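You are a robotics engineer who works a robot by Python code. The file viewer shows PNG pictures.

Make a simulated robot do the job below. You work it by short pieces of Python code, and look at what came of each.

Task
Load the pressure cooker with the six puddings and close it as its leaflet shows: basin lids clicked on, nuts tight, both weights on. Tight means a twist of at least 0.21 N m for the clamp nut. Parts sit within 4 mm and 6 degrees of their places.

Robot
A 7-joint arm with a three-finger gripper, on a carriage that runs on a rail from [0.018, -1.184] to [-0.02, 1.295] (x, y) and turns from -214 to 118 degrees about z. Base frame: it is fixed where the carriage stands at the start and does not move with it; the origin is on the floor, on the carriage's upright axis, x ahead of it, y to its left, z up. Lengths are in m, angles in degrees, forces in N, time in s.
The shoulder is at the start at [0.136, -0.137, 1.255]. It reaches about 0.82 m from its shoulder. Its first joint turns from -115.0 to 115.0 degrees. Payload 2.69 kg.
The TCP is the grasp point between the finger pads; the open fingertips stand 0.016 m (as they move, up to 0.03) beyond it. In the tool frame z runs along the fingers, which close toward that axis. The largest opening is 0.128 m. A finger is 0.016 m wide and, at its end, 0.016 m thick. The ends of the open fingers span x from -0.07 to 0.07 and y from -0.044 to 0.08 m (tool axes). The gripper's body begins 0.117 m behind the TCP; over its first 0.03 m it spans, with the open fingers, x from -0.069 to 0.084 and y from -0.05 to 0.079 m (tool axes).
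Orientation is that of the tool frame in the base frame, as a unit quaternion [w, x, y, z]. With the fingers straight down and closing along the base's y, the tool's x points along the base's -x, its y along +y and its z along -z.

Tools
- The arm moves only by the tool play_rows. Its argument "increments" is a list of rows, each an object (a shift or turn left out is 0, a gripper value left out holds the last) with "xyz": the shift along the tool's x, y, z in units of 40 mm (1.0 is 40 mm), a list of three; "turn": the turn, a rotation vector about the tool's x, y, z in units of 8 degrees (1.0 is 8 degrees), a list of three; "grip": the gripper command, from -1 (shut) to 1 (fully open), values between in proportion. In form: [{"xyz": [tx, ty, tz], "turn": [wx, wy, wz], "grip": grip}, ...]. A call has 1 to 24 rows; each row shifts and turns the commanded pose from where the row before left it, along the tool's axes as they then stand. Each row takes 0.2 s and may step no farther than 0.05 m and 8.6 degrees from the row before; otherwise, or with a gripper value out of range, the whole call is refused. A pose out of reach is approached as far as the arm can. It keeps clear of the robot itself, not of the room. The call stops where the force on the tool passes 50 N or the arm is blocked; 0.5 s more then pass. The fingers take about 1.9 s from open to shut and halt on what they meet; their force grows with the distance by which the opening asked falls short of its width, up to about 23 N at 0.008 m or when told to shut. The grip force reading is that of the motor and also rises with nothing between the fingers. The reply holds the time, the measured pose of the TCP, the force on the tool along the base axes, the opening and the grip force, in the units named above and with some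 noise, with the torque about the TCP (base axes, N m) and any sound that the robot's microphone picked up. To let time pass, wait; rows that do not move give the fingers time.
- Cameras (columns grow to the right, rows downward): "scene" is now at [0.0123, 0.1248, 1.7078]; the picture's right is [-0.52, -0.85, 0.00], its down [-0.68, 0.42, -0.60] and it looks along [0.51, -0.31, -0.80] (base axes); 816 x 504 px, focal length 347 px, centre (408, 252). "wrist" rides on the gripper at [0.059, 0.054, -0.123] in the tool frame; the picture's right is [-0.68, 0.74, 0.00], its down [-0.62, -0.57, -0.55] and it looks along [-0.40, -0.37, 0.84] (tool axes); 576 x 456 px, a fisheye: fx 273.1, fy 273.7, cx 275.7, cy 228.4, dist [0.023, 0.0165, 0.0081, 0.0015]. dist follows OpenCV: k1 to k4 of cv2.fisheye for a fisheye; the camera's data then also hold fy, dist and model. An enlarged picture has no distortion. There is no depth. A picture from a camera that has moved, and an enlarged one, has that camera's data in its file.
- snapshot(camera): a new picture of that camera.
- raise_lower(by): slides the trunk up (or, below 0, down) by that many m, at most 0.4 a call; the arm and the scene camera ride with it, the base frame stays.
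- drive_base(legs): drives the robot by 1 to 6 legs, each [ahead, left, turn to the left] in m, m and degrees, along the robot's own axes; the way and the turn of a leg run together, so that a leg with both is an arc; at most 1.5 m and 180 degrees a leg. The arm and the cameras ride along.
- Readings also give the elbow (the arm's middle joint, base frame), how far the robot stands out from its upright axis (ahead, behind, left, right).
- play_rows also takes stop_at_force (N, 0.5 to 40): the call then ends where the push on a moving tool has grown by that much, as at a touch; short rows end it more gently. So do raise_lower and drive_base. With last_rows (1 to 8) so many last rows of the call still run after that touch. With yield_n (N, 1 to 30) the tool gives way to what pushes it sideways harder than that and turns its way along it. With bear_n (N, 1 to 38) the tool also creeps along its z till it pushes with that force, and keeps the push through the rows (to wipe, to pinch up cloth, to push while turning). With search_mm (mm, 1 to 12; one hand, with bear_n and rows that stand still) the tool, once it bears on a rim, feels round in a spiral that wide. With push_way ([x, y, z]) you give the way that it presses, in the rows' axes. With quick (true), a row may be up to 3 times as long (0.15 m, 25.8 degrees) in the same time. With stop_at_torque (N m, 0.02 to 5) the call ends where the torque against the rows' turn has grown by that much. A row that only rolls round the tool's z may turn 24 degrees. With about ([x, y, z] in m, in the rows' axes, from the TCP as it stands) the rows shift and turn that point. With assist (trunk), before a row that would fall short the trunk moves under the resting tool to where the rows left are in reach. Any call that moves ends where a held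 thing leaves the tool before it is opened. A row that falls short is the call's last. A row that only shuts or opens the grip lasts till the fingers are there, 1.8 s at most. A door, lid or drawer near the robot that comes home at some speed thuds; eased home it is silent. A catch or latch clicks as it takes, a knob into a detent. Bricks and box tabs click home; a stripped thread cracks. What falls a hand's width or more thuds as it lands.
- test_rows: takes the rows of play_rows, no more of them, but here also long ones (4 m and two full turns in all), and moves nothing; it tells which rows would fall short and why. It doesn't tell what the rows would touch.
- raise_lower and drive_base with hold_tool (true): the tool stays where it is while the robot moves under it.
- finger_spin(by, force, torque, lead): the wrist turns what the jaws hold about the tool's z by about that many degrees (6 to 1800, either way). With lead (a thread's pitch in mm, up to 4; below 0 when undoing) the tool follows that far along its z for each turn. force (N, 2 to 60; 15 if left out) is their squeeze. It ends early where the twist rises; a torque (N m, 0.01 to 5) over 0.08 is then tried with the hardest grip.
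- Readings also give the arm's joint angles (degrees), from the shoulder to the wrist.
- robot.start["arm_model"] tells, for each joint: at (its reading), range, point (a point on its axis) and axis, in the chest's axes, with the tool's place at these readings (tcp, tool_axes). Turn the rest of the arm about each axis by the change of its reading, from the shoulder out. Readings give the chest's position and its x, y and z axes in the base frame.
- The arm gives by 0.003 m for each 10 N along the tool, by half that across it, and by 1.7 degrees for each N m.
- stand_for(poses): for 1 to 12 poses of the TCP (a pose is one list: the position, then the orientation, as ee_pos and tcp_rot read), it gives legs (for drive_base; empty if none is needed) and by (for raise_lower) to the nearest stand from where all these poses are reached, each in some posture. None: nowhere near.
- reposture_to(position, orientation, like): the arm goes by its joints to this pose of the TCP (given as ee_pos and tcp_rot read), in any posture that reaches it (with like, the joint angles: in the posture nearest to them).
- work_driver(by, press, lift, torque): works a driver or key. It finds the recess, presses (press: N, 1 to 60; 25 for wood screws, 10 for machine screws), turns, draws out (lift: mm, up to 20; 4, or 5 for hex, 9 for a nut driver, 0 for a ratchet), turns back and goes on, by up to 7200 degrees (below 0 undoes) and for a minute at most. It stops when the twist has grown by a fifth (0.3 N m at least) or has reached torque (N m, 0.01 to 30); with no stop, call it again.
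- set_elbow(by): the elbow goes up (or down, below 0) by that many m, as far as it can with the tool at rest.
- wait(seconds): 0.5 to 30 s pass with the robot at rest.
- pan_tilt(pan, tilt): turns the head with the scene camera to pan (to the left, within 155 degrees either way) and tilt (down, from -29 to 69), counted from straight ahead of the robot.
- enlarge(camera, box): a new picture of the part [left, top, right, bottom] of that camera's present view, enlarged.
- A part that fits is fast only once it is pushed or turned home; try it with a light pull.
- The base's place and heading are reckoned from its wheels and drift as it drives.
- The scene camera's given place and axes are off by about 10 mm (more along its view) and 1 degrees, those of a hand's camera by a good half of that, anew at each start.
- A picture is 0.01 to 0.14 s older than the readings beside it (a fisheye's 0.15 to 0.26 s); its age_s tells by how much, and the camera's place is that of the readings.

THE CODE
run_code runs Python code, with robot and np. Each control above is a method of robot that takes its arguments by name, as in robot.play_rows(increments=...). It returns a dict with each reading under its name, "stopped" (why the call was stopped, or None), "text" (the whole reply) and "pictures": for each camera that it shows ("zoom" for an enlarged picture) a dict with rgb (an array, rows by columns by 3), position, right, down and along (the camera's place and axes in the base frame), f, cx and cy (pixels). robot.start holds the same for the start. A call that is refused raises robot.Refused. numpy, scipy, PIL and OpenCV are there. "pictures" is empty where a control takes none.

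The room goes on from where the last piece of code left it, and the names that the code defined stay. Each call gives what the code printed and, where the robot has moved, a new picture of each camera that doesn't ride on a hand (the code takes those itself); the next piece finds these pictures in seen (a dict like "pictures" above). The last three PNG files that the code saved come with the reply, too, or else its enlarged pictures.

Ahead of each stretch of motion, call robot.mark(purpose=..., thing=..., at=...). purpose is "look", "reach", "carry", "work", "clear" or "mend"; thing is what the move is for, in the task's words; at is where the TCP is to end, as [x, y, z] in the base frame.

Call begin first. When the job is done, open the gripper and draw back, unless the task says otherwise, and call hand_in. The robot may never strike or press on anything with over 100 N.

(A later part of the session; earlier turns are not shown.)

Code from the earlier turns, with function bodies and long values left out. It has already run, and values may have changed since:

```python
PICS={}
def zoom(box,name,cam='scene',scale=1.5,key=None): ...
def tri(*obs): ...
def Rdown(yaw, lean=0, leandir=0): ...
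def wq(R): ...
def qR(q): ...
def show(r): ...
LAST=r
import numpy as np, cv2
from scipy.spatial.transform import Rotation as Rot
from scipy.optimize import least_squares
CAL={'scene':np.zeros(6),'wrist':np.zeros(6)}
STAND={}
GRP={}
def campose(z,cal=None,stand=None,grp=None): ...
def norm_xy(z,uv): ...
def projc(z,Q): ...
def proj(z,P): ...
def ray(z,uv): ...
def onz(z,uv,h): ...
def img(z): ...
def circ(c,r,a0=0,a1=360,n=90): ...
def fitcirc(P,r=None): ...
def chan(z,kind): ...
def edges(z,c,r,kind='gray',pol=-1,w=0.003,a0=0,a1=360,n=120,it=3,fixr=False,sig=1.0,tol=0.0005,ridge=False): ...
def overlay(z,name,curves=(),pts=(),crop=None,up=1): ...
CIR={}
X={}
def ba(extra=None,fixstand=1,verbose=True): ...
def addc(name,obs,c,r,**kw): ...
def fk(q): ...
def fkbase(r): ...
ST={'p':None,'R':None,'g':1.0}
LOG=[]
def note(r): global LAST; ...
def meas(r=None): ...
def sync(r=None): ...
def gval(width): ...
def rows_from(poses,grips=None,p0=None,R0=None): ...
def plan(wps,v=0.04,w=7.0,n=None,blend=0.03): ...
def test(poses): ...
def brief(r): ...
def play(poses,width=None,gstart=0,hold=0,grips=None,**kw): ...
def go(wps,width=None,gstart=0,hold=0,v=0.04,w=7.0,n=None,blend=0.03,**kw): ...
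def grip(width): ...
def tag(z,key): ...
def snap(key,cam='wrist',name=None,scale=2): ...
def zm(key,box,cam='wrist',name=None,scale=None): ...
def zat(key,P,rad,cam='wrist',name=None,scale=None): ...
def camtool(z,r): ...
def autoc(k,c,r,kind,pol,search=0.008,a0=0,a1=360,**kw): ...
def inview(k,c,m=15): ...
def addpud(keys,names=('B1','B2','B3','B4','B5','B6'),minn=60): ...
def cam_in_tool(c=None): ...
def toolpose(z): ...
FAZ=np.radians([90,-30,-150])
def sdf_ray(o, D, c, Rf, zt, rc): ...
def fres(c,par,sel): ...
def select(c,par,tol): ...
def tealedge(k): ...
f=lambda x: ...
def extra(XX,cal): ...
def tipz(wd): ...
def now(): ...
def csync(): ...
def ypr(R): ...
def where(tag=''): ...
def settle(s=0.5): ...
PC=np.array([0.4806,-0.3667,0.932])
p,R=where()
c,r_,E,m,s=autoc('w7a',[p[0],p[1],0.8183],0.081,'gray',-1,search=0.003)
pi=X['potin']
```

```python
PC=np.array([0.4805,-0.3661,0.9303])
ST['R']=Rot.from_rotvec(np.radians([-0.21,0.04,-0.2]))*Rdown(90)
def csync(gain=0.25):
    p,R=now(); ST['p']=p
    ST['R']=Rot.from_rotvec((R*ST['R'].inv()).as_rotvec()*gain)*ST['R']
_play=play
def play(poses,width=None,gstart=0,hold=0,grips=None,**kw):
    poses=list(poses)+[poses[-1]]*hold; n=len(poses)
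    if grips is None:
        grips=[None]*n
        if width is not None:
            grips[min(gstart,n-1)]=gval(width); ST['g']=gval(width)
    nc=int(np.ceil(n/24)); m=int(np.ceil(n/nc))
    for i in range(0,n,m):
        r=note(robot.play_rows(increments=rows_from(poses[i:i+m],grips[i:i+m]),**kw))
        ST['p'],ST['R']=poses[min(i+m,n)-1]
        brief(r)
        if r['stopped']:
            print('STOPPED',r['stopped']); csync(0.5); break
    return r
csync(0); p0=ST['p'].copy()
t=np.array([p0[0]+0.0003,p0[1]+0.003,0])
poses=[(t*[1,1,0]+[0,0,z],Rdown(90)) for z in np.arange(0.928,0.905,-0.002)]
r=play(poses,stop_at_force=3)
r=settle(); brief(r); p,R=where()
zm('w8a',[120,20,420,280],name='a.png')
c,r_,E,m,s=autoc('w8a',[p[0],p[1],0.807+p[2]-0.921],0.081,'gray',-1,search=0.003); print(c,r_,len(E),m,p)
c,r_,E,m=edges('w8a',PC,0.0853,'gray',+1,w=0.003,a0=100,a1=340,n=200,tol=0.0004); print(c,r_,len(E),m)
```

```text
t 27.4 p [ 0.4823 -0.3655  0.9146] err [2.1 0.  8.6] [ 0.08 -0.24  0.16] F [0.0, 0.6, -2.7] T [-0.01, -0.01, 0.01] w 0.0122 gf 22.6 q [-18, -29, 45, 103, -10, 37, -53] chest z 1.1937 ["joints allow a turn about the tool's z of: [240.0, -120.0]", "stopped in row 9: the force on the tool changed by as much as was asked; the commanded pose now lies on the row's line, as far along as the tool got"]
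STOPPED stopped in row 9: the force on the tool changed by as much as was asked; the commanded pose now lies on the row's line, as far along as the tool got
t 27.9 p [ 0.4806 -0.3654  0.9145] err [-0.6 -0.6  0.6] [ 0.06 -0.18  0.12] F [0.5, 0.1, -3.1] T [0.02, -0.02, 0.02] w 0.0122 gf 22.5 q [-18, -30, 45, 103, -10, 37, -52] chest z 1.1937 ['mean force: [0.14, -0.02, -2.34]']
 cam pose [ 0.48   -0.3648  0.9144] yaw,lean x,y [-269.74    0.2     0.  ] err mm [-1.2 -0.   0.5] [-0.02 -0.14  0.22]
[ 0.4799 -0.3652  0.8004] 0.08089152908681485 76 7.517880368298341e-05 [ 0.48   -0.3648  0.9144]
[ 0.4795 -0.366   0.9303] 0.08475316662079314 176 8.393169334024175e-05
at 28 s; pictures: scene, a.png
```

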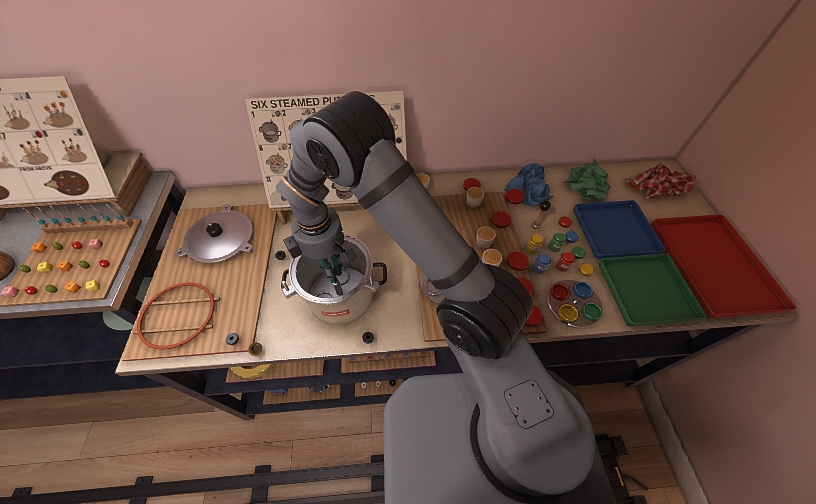

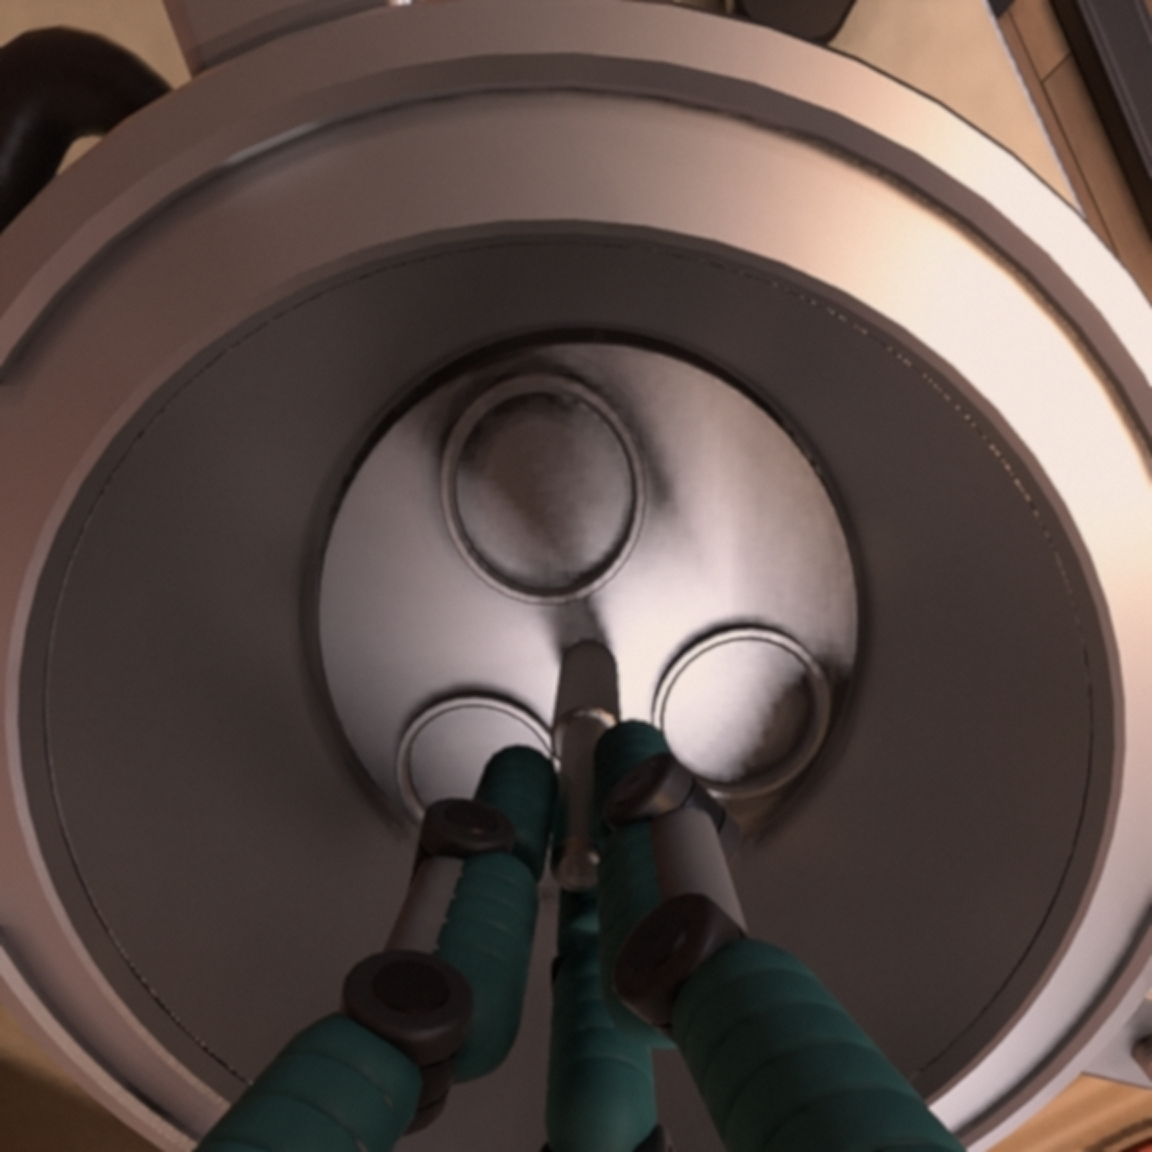

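```python
def pinch(r_obj,phi):
    D=r_obj+0.008; a=np.radians(phi); rho=D*np.sin(a)/np.sqrt(0.75); return rho/2-D*np.cos(a), 2*(rho-0.008)
def tdir(th): return np.array([np.cos(np.radians(th)),np.sin(np.radians(th)),0])
print(pinch(0.0269,108),pinch(0.030,96))
csync(); p0=ST['p'].copy()
r=go([(p0+[0,-0.0005,-0.0015],None)])
robot.mark(purpose='clear',thing='lower rack',at=[0.48,-0.365,1.02])
r=grip(0.04)
settle(); where()
zm('w9a',[120,20,420,280],name='a.png')
u0,wc=pinch(0.0269,108); R1=Rdown(90.9)
T=X['B4'][:3]-R1.apply(tdir(-90)*u0); T[2]=0.841-0.015+tipz(wc); print(T)
robot.mark(purpose='reach',thing='basin',at=T.tolist())
csync(); p0=ST['p'].copy()
p=plan([([p0[0],p0[1],1.025],None),([0.505,-0.62,1.025],R1),(T+[0,0,0.085],R1),(T+[0,0,0.05],R1)],blend=0.04); print(len(p),test(p))
r=play(p,width=0.08,gstart=4)
settle(); where()
zat('w10a',X['B4'],0.07,name='b.png');
```

```text
(np.float64(0.02994802957953032), np.float64(0.06065334590337863)) (np.float64(0.025791205996393115), np.float64(0.07127649756888912))
t 28.3 p [ 0.4806 -0.3654  0.9142] err [ 0.6 -0.1  1.3] [ 0.06 -0.14  0.06] F [-0.2, -0.2, -0.4] T [0.03, -0.01, 0.02] w 0.0122 gf 23.2 q [-18, -30, 45, 103, -10, 37, -52] chest z 1.1938 ["joints allow a turn about the tool's z of: [240.0, -120.0]"]
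t 29.5 p [ 0.4812 -0.3656  0.9136] err [ 1.2 -0.3  0.7] [ 0.06 -0.14  0.06] F [-0.5, 0.1, -0.1] T [-0.01, 0.0, -0.01] w 0.0404 gf 0.0 q [-18, -30, 45, 103, -10, 37, -52] chest z 1.1937 ['mean force: [-0.08, -0.19, 0.5]', "joints allow a turn about the tool's z of: [240.0, -120.0]"]
 cam pose [ 0.4783 -0.3645  0.9135] yaw,lean x,y [-269.83    0.27    0.11] err mm [-1.7  0.9  0.6] [ 0.1  -0.17  0.07]
[ 0.5133 -0.7934  0.8555]
16 every row is in reach
t 33.6 p [ 0.5167 -0.7945  0.9043] err [ 3.4 -1.1 -1.2] [-0.   -0.   -0.09] F [-0.2, -0.1, -0.1] T [0.02, -0.01, -0.02] w 0.0806 gf 0.0 q [27, -22, 38, 125, -4, 19, -102] chest z 1.1938 ["joints allow a turn about the tool's z of: [300.0, -70.0]"]
 cam pose [ 0.5153 -0.7939  0.9044] yaw,lean x,y [-269.11    0.07    0.07] err mm [ 2.1 -0.5 -1. ] [ 0.07 -0.07 -0.01]
at 34 s; pictures: scene, a.png, b.png
```

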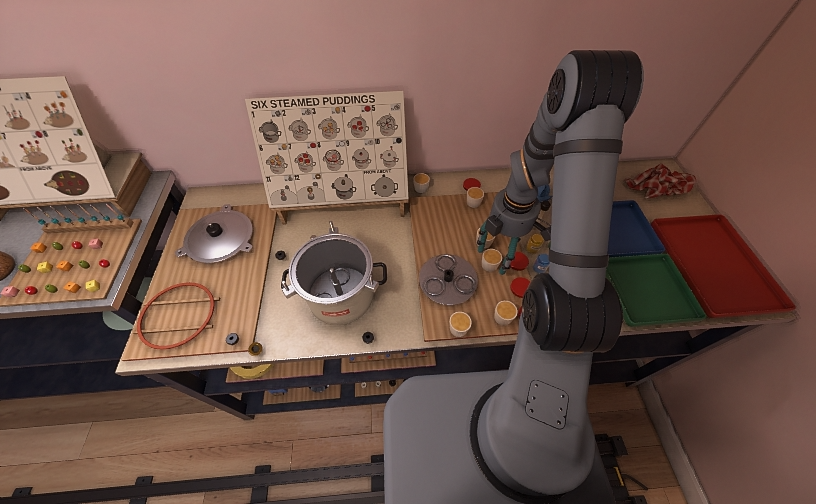

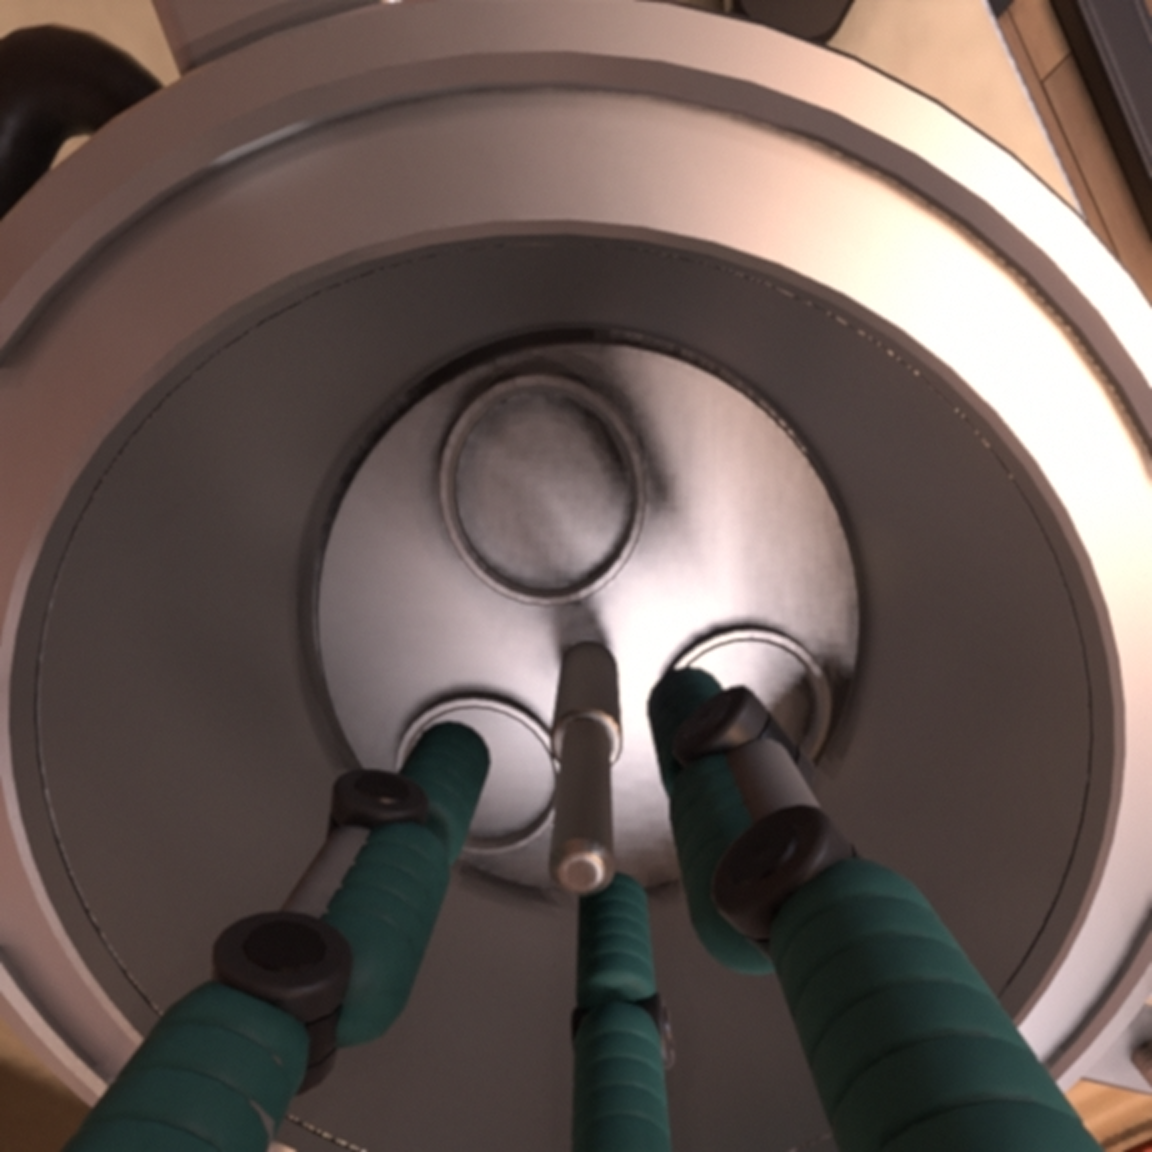

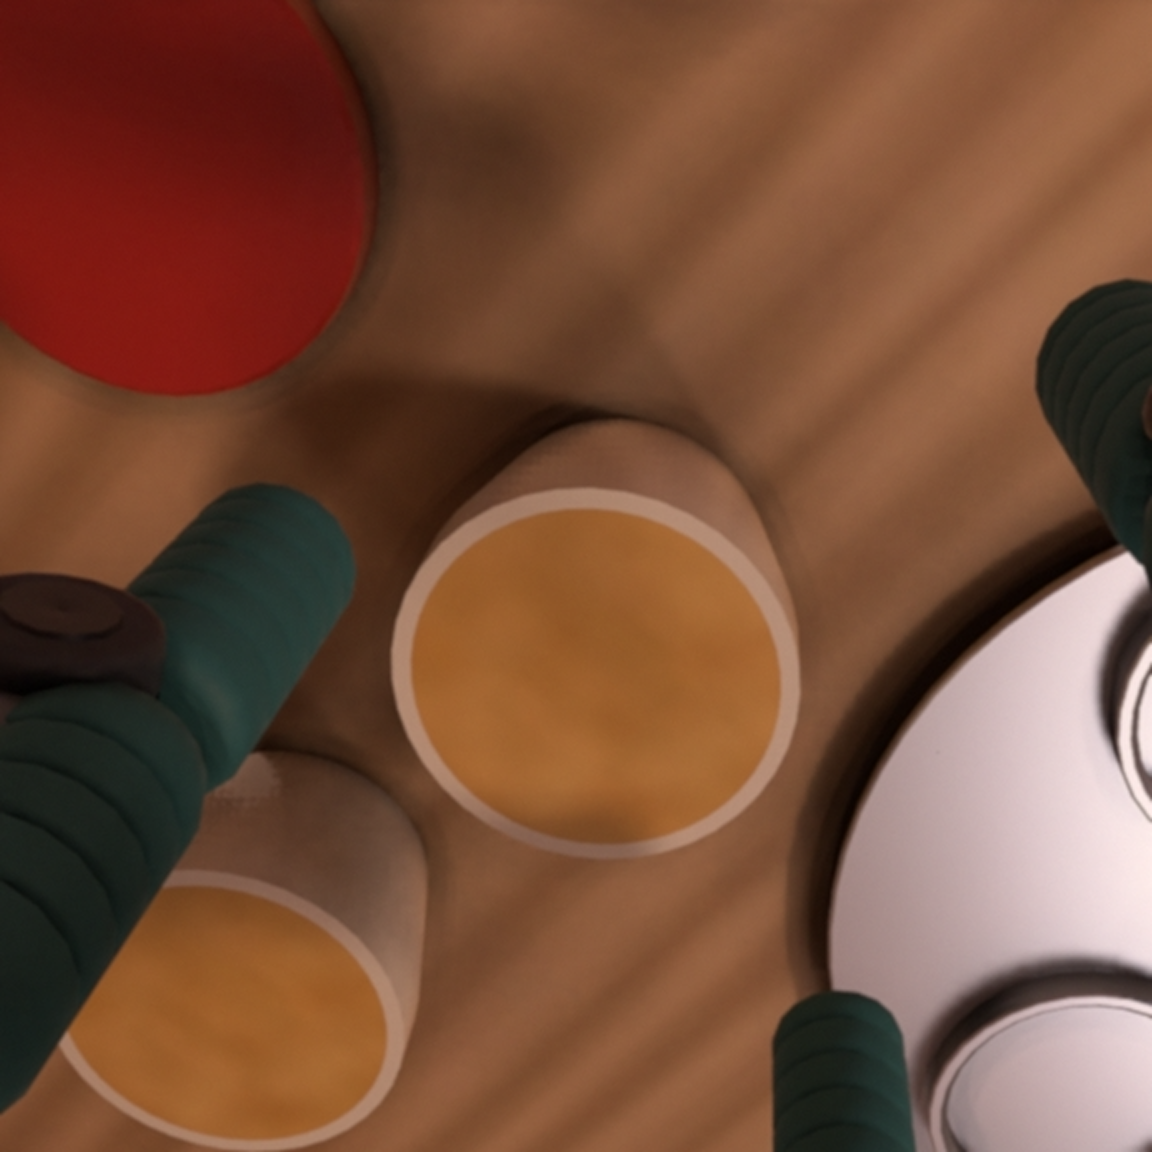

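```python
for k in ['w7a','w8a','w9a']:
    z=dict(PICS[k]); z['grp']=None
    c,r_,E,m=edges(z,PC,0.0853,'gray',+1,w=0.003,a0=100,a1=340,n=200,tol=0.0004); rd=z['read']; print(k,c,round(r_,4),len(E),'ee-cam',((np.array(rd['ee_pos'])-toolpose(z)[0])*1000).round(1))
c,r_,E,m,s=autoc('w9a',[0.48,-0.365,0.7995],0.081,'gray',-1,search=0.003); print('rack',c,r_,len(E),m)
print('post',onz('w9a',(582,869),0.9168))
for az in [0.9,120.9,240.9]:
    cc=np.r_[c[:2]+0.0487*tdir(az)[:2],0.805]
    o=autoc('w9a',cc,0.0235,'gray',0,search=0.002); print(az,o[0],o[1],len(o[2]),o[3],np.hypot(*(o[0]-c)[:2]),np.degrees(np.arctan2(*(o[0]-c)[1::-1])))
c,r_,E,m,s=autoc('w10a',X['B4'],0.024,'orange',-1); print('B4',c,r_,len(E),m,X['B4'])
c2,r_,E,m=edges('w10a',c,0.0268,'b',-1,w=0.0012); print(c2,r_,len(E),m)
overlay('w10a','a.png',curves=[circ([c[0],c[1],0.792],0.0215),circ([c[0],c[1],0.80],0.0235)]);
```

```text
w7a [ 0.4802 -0.3656  0.9303] 0.0854 175 ee-cam [ 0.3 -0.9 -1.8]
w8a [ 0.4795 -0.366   0.9303] 0.0848 176 ee-cam [ 0.6 -0.6  0.1]
w9a [ 0.4786 -0.3657  0.9303] 0.085 156 ee-cam [ 2.9 -1.1  0.2]
rack [ 0.4787 -0.3643  0.7995] 0.08125954750431169 87 9.013045413953924e-05
post [ 0.4782 -0.3643  0.9168]
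0.9 [ 0.5254 -0.3653  0.805 ] 0.024056469343600884 70 0.0001752009978116427 0.04679150592077038 -1.2069437617522827
120.9 [ 0.4514 -0.3252  0.805 ] 0.023627967331114056 64 0.0002451607132801809 0.04763229184843779 124.85855548471916
240.9 [ 0.4554 -0.409   0.805 ] 0.023729883528420648 77 0.00022258568811723417 0.050408817299128245 -117.52829876298813
B4 [ 0.543  -0.7935  0.8398] 0.024123397176049926 120 1.6592017764150563e-05 [ 0.5432 -0.793   0.8398  0.024 ]
[ 0.5429 -0.7936  0.8398] 0.026758175979587556 119 2.447953634616626e-05
at 34 s; pictures: a.png
```

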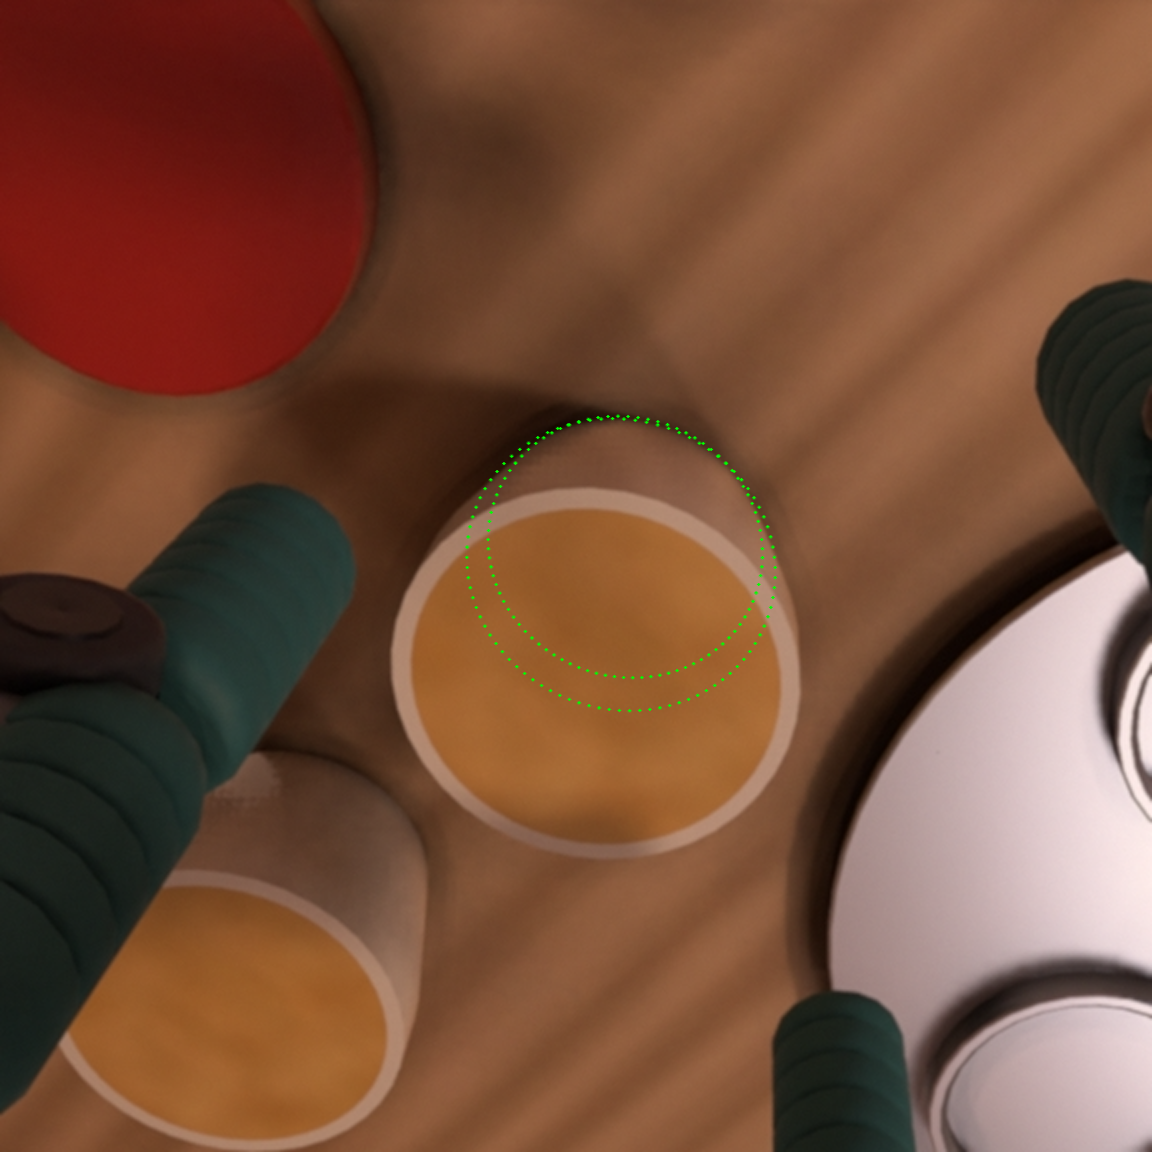

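```python
def inhand(k,P):
    p,R=toolpose(k); return R.inv().apply(np.array(P[:3])-p)
csync()
T=np.r_[c[:2],0]-R1.apply(tdir(-90)*u0); T[2]=0.8398-0.015+tipz(wc)
r=go([(T+[0,0,0.025],R1),(T,R1)],v=0.02,blend=0.01)
settle(); p,R=where()
zat('w11a',X['B4'],0.06,name='a.png')
c,r_,E,m,s=autoc('w11a',X['B4'],0.024,'orange',-1); print('B4',c,r_,len(E),m,inhand('w11a',c))
```

```text
t 35.3 p [ 0.5142 -0.7964  0.8531] err [ 1.2 -2.4 -1.2] [-0.   -0.    0.07] F [0.1, 0.0, -0.5] T [0.01, 0.0, 0.01] w 0.0806 gf 0.1 q [27, -22, 48, 124, -2, 9, -99] chest z 1.1938 ["joints allow a turn about the tool's z of: [290.0, -80.0]"]
 cam pose [ 0.5121 -0.7945  0.853 ] yaw,lean x,y [-269.09    0.05    0.09] err mm [-0.9 -0.5 -1.2] [ 0.09 -0.05  0.01]
B4 [ 0.5414 -0.7935  0.8398] 0.024074184049583044 120 1.8663442441555975e-05 [-0.0006 -0.0294  0.0133]
at 36 s; pictures: scene, a.png
```

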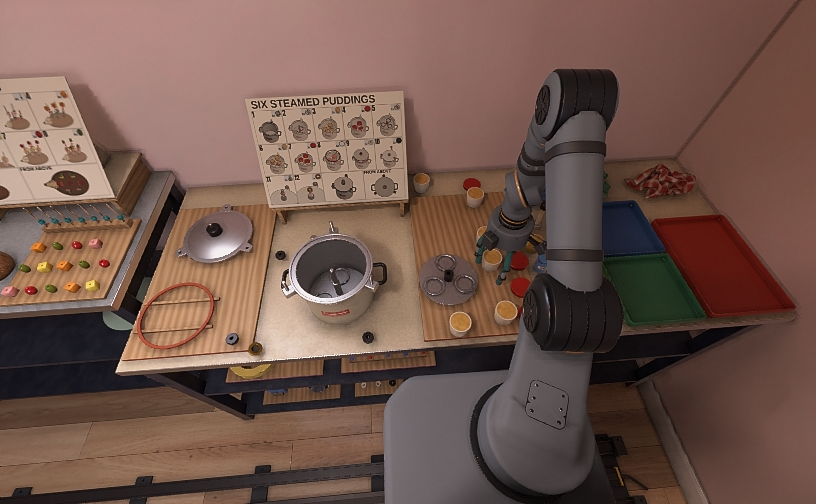

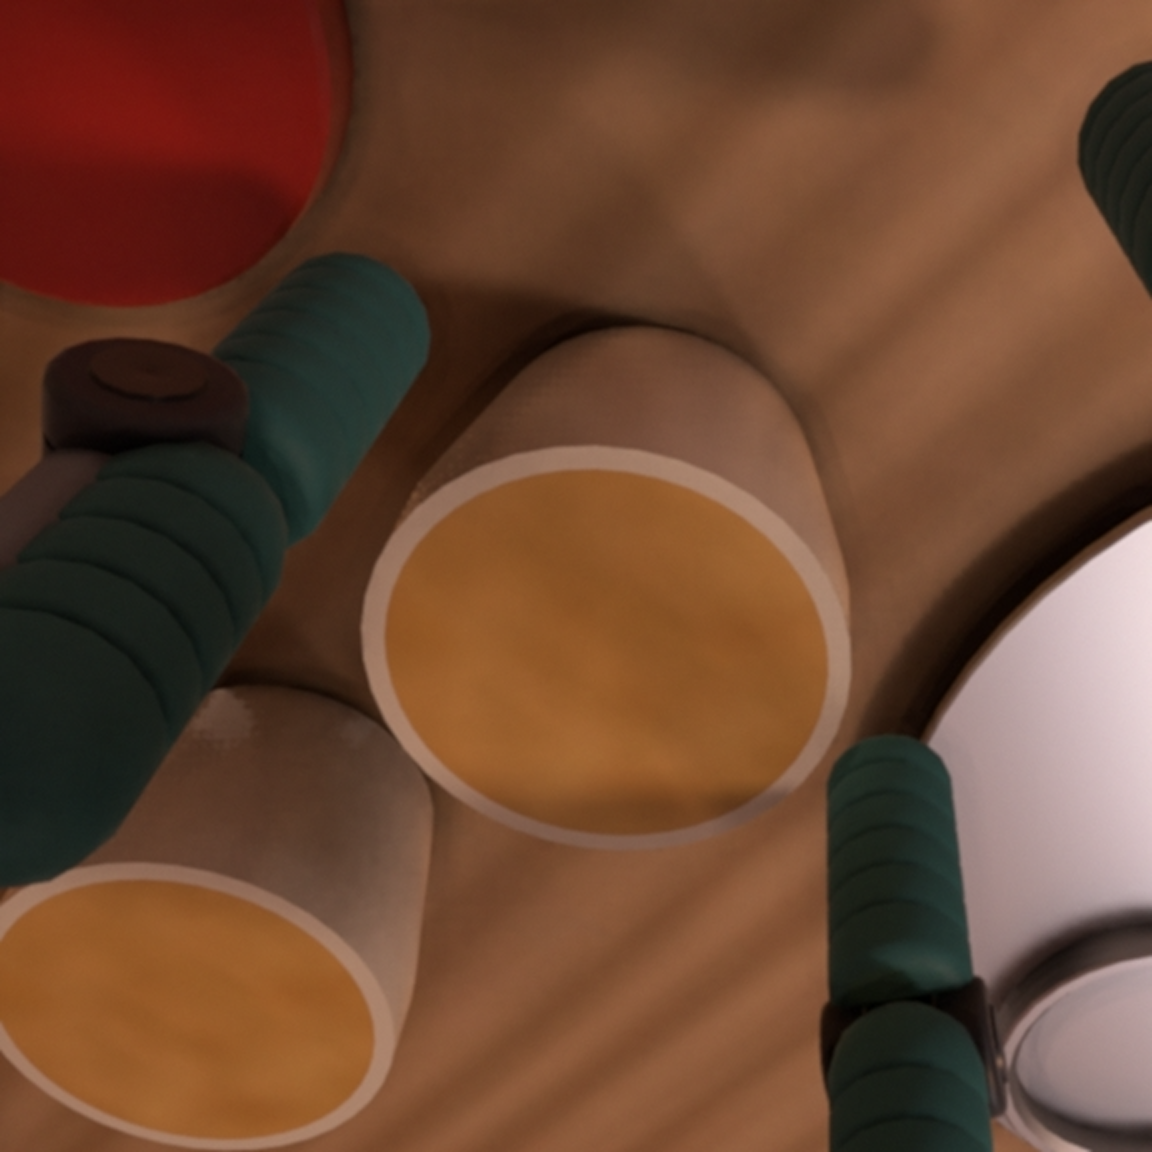

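```python
def fit3d(k,E,c,r,tilt=True):
    z=PICS[k] if isinstance(k,str) else k
    p,R=campose(z); D=norm_xy(z,E)@R.T
    def f(x):
        n=np.array([x[3],x[4],1.]); n/=np.linalg.norm(n)
        P=p+D*(((x[:3]-p)@n)/(D@n))[:,None]
        return np.r_[np.linalg.norm(P-x[:3],axis=1)-r,x[3:]*(1e-4 if tilt else 1)]
    s=least_squares(f,np.r_[c[:3],0,0],loss='soft_l1',f_scale=0.0001,x_scale=[.001,.001,.001,.02,.02])
    return s.x[:3],np.degrees(s.x[3:]),np.median(np.abs(s.fun))*1000
RP=0.0241
def pud(k,c0,search=0.006,verbose=True):
    c,r_,E,m,s=autoc(k,c0,RP,'orange',-1,search=search,tol=0.0006)
    c,r_,E,m=edges(k,c,r_,'orange',-1,w=0.0015,it=1,tol=0.0008)
    C,t,e=fit3d(k,E,c,RP); C0,_,e0=fit3d(k,E,c,RP,False)
    if verbose: print(k,'level',c,round(r_*1000,2),len(E),'| sized',C0,round(e0,3),'| free',C,t.round(1),round(e,3),'| in hand',inhand(k,C))
    return c,C0,C,t
pud('w11a',c)
r=grip(wc-0.006)
settle(); brief(LAST)
zat('w12a',X['B4'],0.06,name='a.png')
pud('w12a',c);
```

```text
w11a level [ 0.5414 -0.7935  0.8398] 24.07 120 | sized [ 0.5415 -0.7934  0.8396] 0.018 | free [ 0.5415 -0.7934  0.8396] [ 0.  -0.1] 0.017 | in hand [-0.0007 -0.0295  0.0135]
t 37.1 p [ 0.5137 -0.796   0.8533] err [ 0.7 -2.  -1. ] [ 0.   -0.16  0.07] F [0.0, 0.2, 0.7] T [0.05, -0.02, 0.01] w 0.058 gf 9.2 q [27, -22, 48, 124, -2, 9, -99] chest z 1.1937 ['mean force: [0.05, 0.03, 0.0]', "joints allow a turn about the tool's z of: [290.0, -80.0]"]
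t 37.6 p [ 0.5137 -0.796   0.8533] err [ 0.7 -2.  -1. ] [-0.08 -0.08  0.07] F [-0.7, 0.3, 0.7] T [-0.04, -0.02, 0.02] w 0.058 gf 8.8 q [27, -22, 48, 124, -2, 9, -99] chest z 1.1937 ['mean force: [0.31, 0.25, -0.07]']
w12a level [ 0.5413 -0.7945  0.8398] 24.07 96 | sized [ 0.5414 -0.7945  0.8396] 0.018 | free [ 0.5414 -0.7945  0.8396] [ 0.  -0.1] 0.016 | in hand [ 0.0006 -0.0291  0.0137]
at 38 s; pictures: scene, a.png
```

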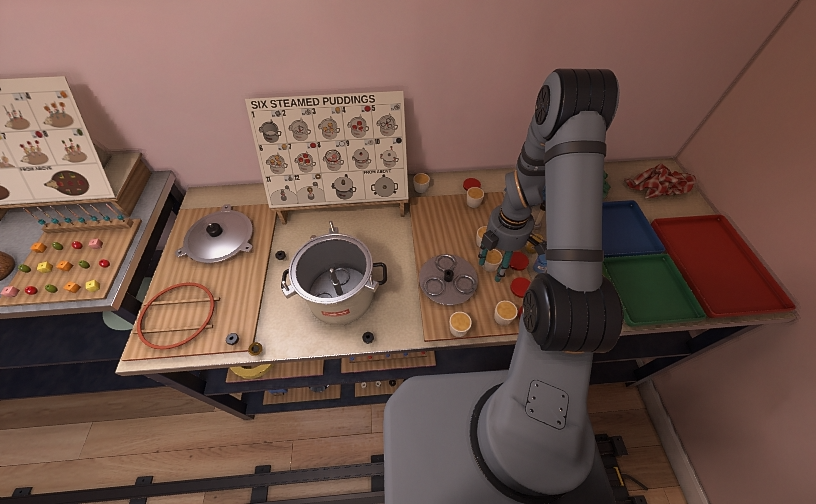

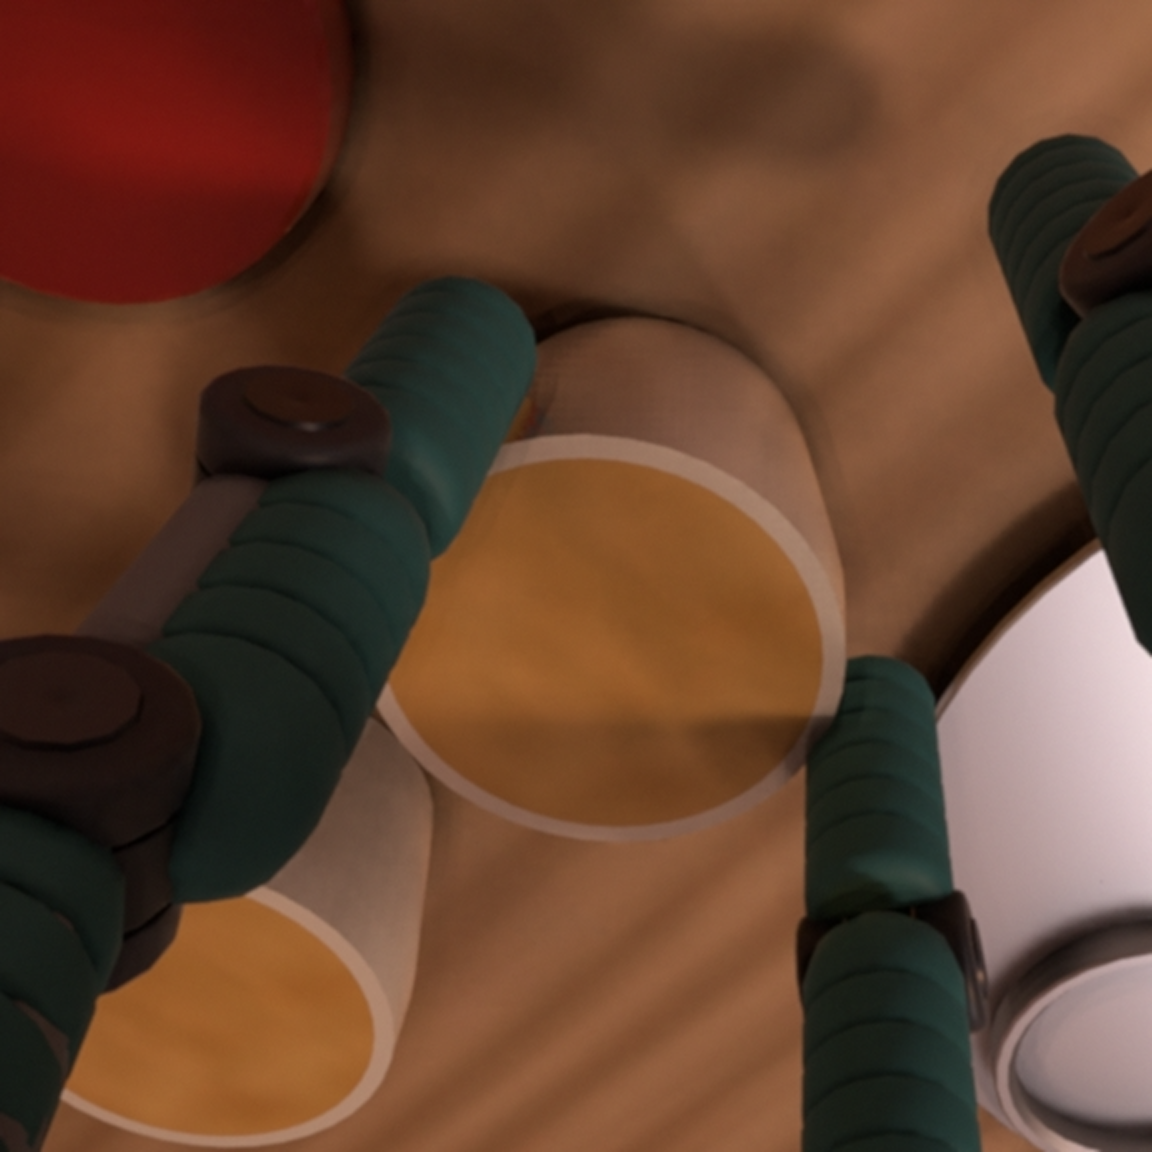

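```python
def fingers(k,wd):
    E=tealedge(k); D=norm_xy(PICS[k],E); o,Rc=cam_in_tool(); D=D@Rc.T; out=[]
    for i in range(3):
        c0=(wd/2+0.008)*np.array([np.cos(FAZ[i]),np.sin(FAZ[i])]); zt=tipz(wd); c=c0.copy(); n=0
        for tol in [0.003,0.0015,0.0008]:
            s,zz=sdf_ray(o,D,c,0.00767,zt,0.003); m=np.where((np.abs(s)<tol)&(zz>zt-0.02))[0]; n=len(m)
            if n<10: break
            m=m[np.linspace(0,n-1,min(n,50)).astype(int)]
            c=least_squares(lambda x:sdf_ray(o,D[m],x,0.00767,zt,0.003)[0],c,x_scale=0.001,loss='soft_l1',f_scale=0.0002).x
        out.append(c); print('ABC'[i],(c*1000).round(1),'rho',round(np.linalg.norm(c)*1000,1),'az',round(np.degrees(np.arctan2(c[1],c[0])),1),n)
    return out
fingers('w12a',0.058)
RK=np.array([0.4803,-0.3647]); RAZ=1.25
def seat(i,rad=0.0487): return RK+rad*tdir(RAZ+120*i)[:2]
H=np.array([0.0006,-0.0291,0.0137])
T=np.r_[seat(0),0.8475]-R1.apply(H); print(T)
robot.mark(purpose='carry',thing='basin',at=T.tolist())
csync(); p0=ST['p'].copy()
r=go([(p0+[0,0,0.02],None)],v=0.012)
settle(); brief(LAST)
p,R=now(); zat('w13a',p+R.apply(H),0.06,name='a.png'); pud('w13a',p+R.apply(H));
```

```text
A [ 0.6 37. ] rho 37.0 az 89.0 30
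B [ 32.3 -18.5] rho 37.2 az -29.8 179
C [-32.2 -18.4] rho 37.1 az -150.2 175
[ 0.4999 -0.3635  0.8612]
t 38.6 p [ 0.5138 -0.7948  0.8735] err [ 1.5 -0.4  0.2] [-0.11 -0.06  0.06] F [0.3, -0.3, -0.6] T [-0.03, 0.0, 0.0] w 0.058 gf 9.5 q [27, -22, 44, 125, -3, 13, -100] chest z 1.1937 ["joints allow a turn about the tool's z of: [300.0, -70.0]"]
t 39.1 p [ 0.5141 -0.7949  0.8733] err [ 1.8 -0.5  0. ] [-0.03  0.02  0.06] F [0.2, 0.6, -1.0] T [-0.03, 0.01, -0.01] w 0.058 gf 9.6 q [27, -22, 44, 125, -3, 13, -100] chest z 1.1937 ['mean force: [0.35, 0.32, -0.97]']
w13a level [ 0.542  -0.7943  0.8598] 24.09 95 | sized [ 0.542  -0.7943  0.8597] 0.016 | free [ 0.542  -0.7943  0.8597] [ 0.  -0.1] 0.014 | in hand [ 0.0005 -0.0291  0.0137]
at 39 s; pictures: scene, a.png
```

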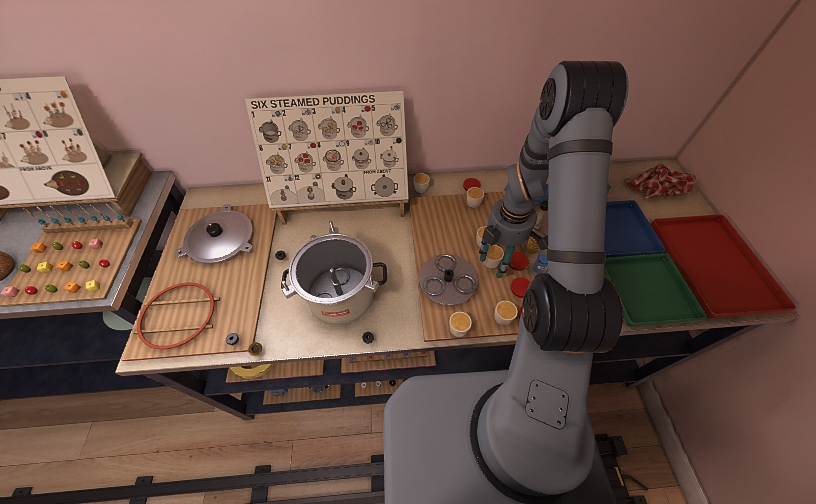

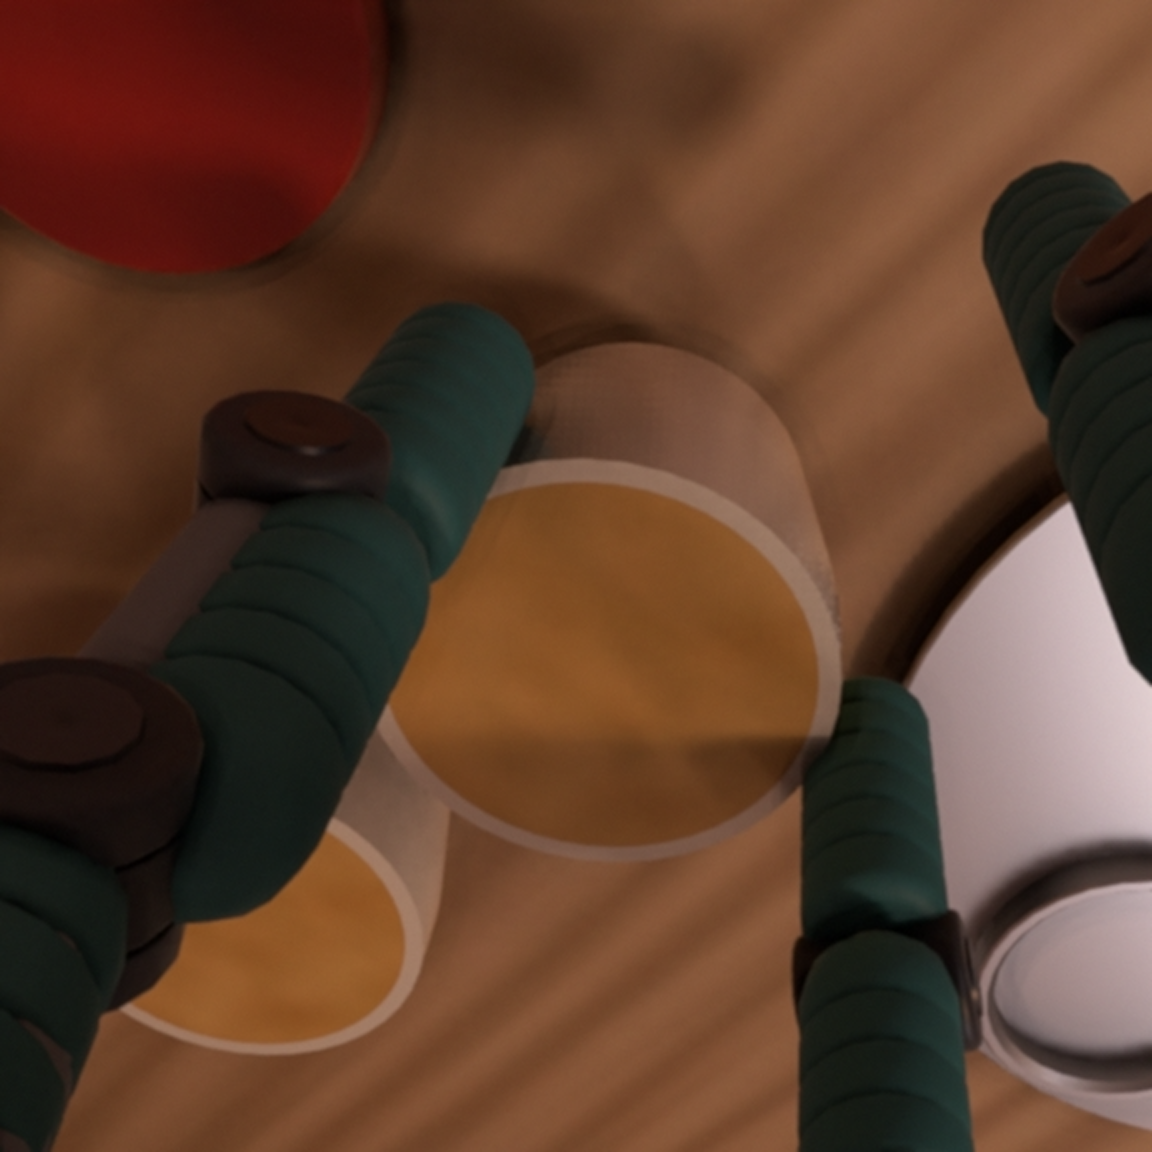

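```python
def rim(k,az,half=120,verbose=True):
    """offset of this picture's frame, from the pot's rim: true = seen - offset"""
    o=autoc(k,PC,0.0853,'gray',+1,search=0.003,a0=az-half,a1=az+half,n=200,tol=0.0004)
    C,_,e=fit3d(k,o[2],o[0],0.0853,False)
    if verbose: print(k,'rim',o[0],round(o[1]*1000,2),len(o[2]),'sized',C,round(e,3))
    return C-PC
R2=Rdown(79)
T=np.r_[seat(0),0.8475]-R2.apply(H)
csync(); p0=ST['p'].copy()
p=plan([([p0[0],p0[1]+0.01,0.96],None),([0.505,-0.60,1.03],R2),([T[0],T[1],1.03],R2),([T[0],T[1],0.99],R2)],blend=0.04)
ST0=dict(ST); ST['p'],ST['R']=p[-1]; p2=plan([(T+[0,0,0.02],R2)],v=0.025); ST.update(ST0)
print(len(p),len(p2),test(p+p2))
r=play(p+p2)
settle(); p,R=where()
zm('w14a',[110,10,430,300],name='a.png')
pud('w14a',p+R.apply(H)); off=rim('w14a',215,100); print(off)
```

```text
16 6 every row is in reach
t 43.9 p [ 0.501  -0.3605  0.8807] err [ 0.5 -3.  -0.5] [0.02 0.16 0.38] F [-0.1, -0.5, -1.8] T [0.01, 0.02, -0.02] w 0.058 gf 9.3 q [-18, -28, 52, 96, -9, 37, -44] chest z 1.1938 ["joints allow a turn about the tool's z of: [230.0, -130.0]"]
 cam pose [ 0.4997 -0.3591  0.8822] yaw,lean x,y [79.37 -0.2  -0.13] err mm [-0.8 -1.7  1. ] [-0.13  0.2   0.37]
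w14a level [ 0.5282 -0.365   0.8684] 23.89 90 | sized [ 0.529  -0.3647  0.8672] 0.055 | free [ 0.5287 -0.3649  0.8677] [0.4 0. ] 0.051 | in hand [ 0.0002 -0.0296  0.0144]
w14a rim [ 0.4474 -0.4435  0.9303] 1.14 126 sized [ 0.5158 -0.3581  1.0038] 0.0
[0.0353 0.008  0.0735]
at 44 s; pictures: scene, a.png
```

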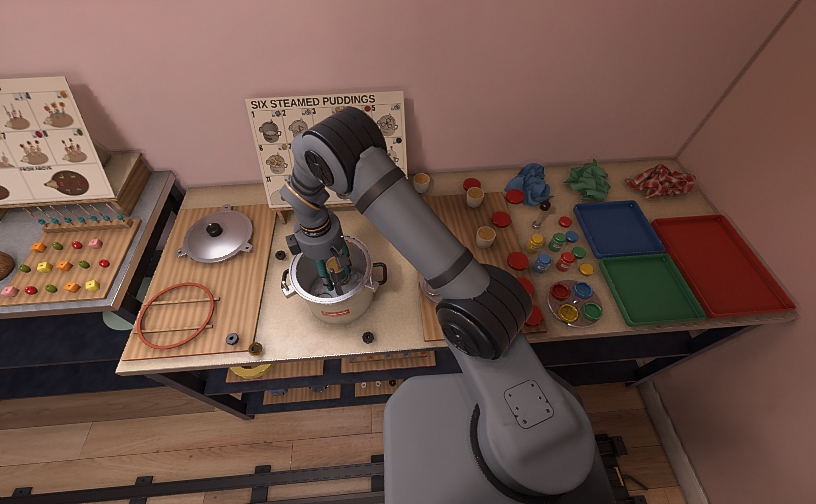

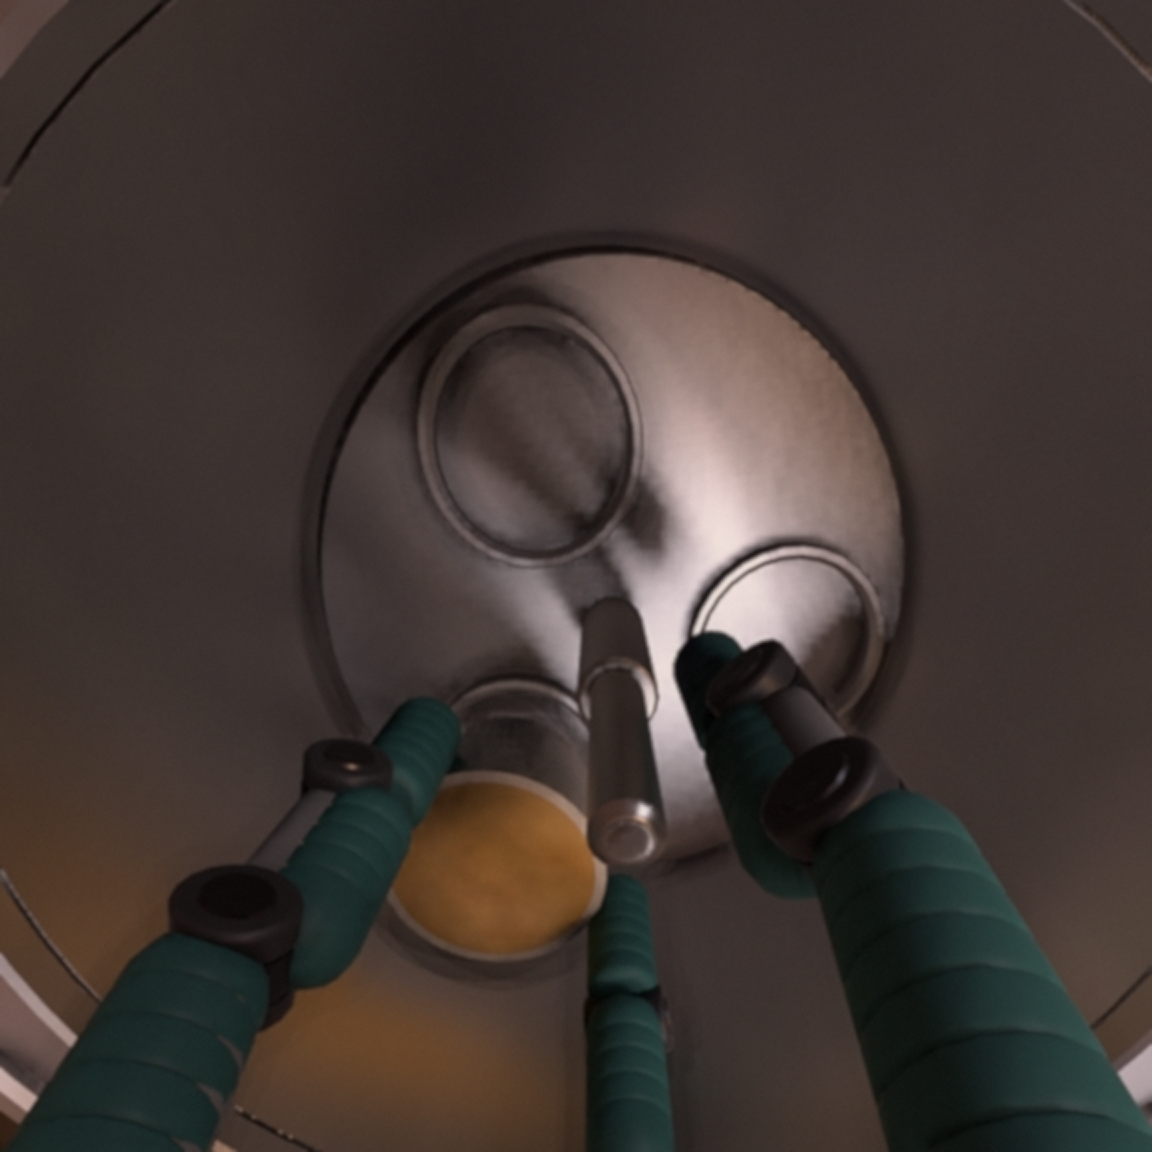

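```python
def rackc(k,az,half=110):
    o=autoc(k,np.r_[RK,0.7995],0.0812,'gray',-1,search=0.003,a0=az-half,a1=az+half,n=160,tol=0.0004)
    x,res=fitcirc(onz(k,o[2],0.7995),0.0812)
    print(k,'rack',o[0],round(o[1]*1000,2),len(o[2]),round(o[3]*1000,3),'fixed r',x); return o[0][:2]
ck=rackc('w14a',200); print(onz('w14a',(631,838),0.9168))
cb=p+R.apply(H); print(cb, ck+0.0487*tdir(RAZ)[:2])
overlay('w14a','a.png',curves=[circ(np.r_[ck+0.0487*tdir(RAZ+120*i)[:2],0.8055],rr) for i in range(3) for rr in (0.0237,0.0272)],crop=[300,230,930,1000],up=1.6);
```

```text
w14a rack [ 0.4795 -0.365   0.7995] 81.39 138 0.05 fixed r [ 0.4793 -0.3652  0.0812]
[ 0.4795 -0.3642  0.9168]
[ 0.5282 -0.3651  0.8684] [ 0.5282 -0.364 ]
at 44 s; pictures: a.png
```

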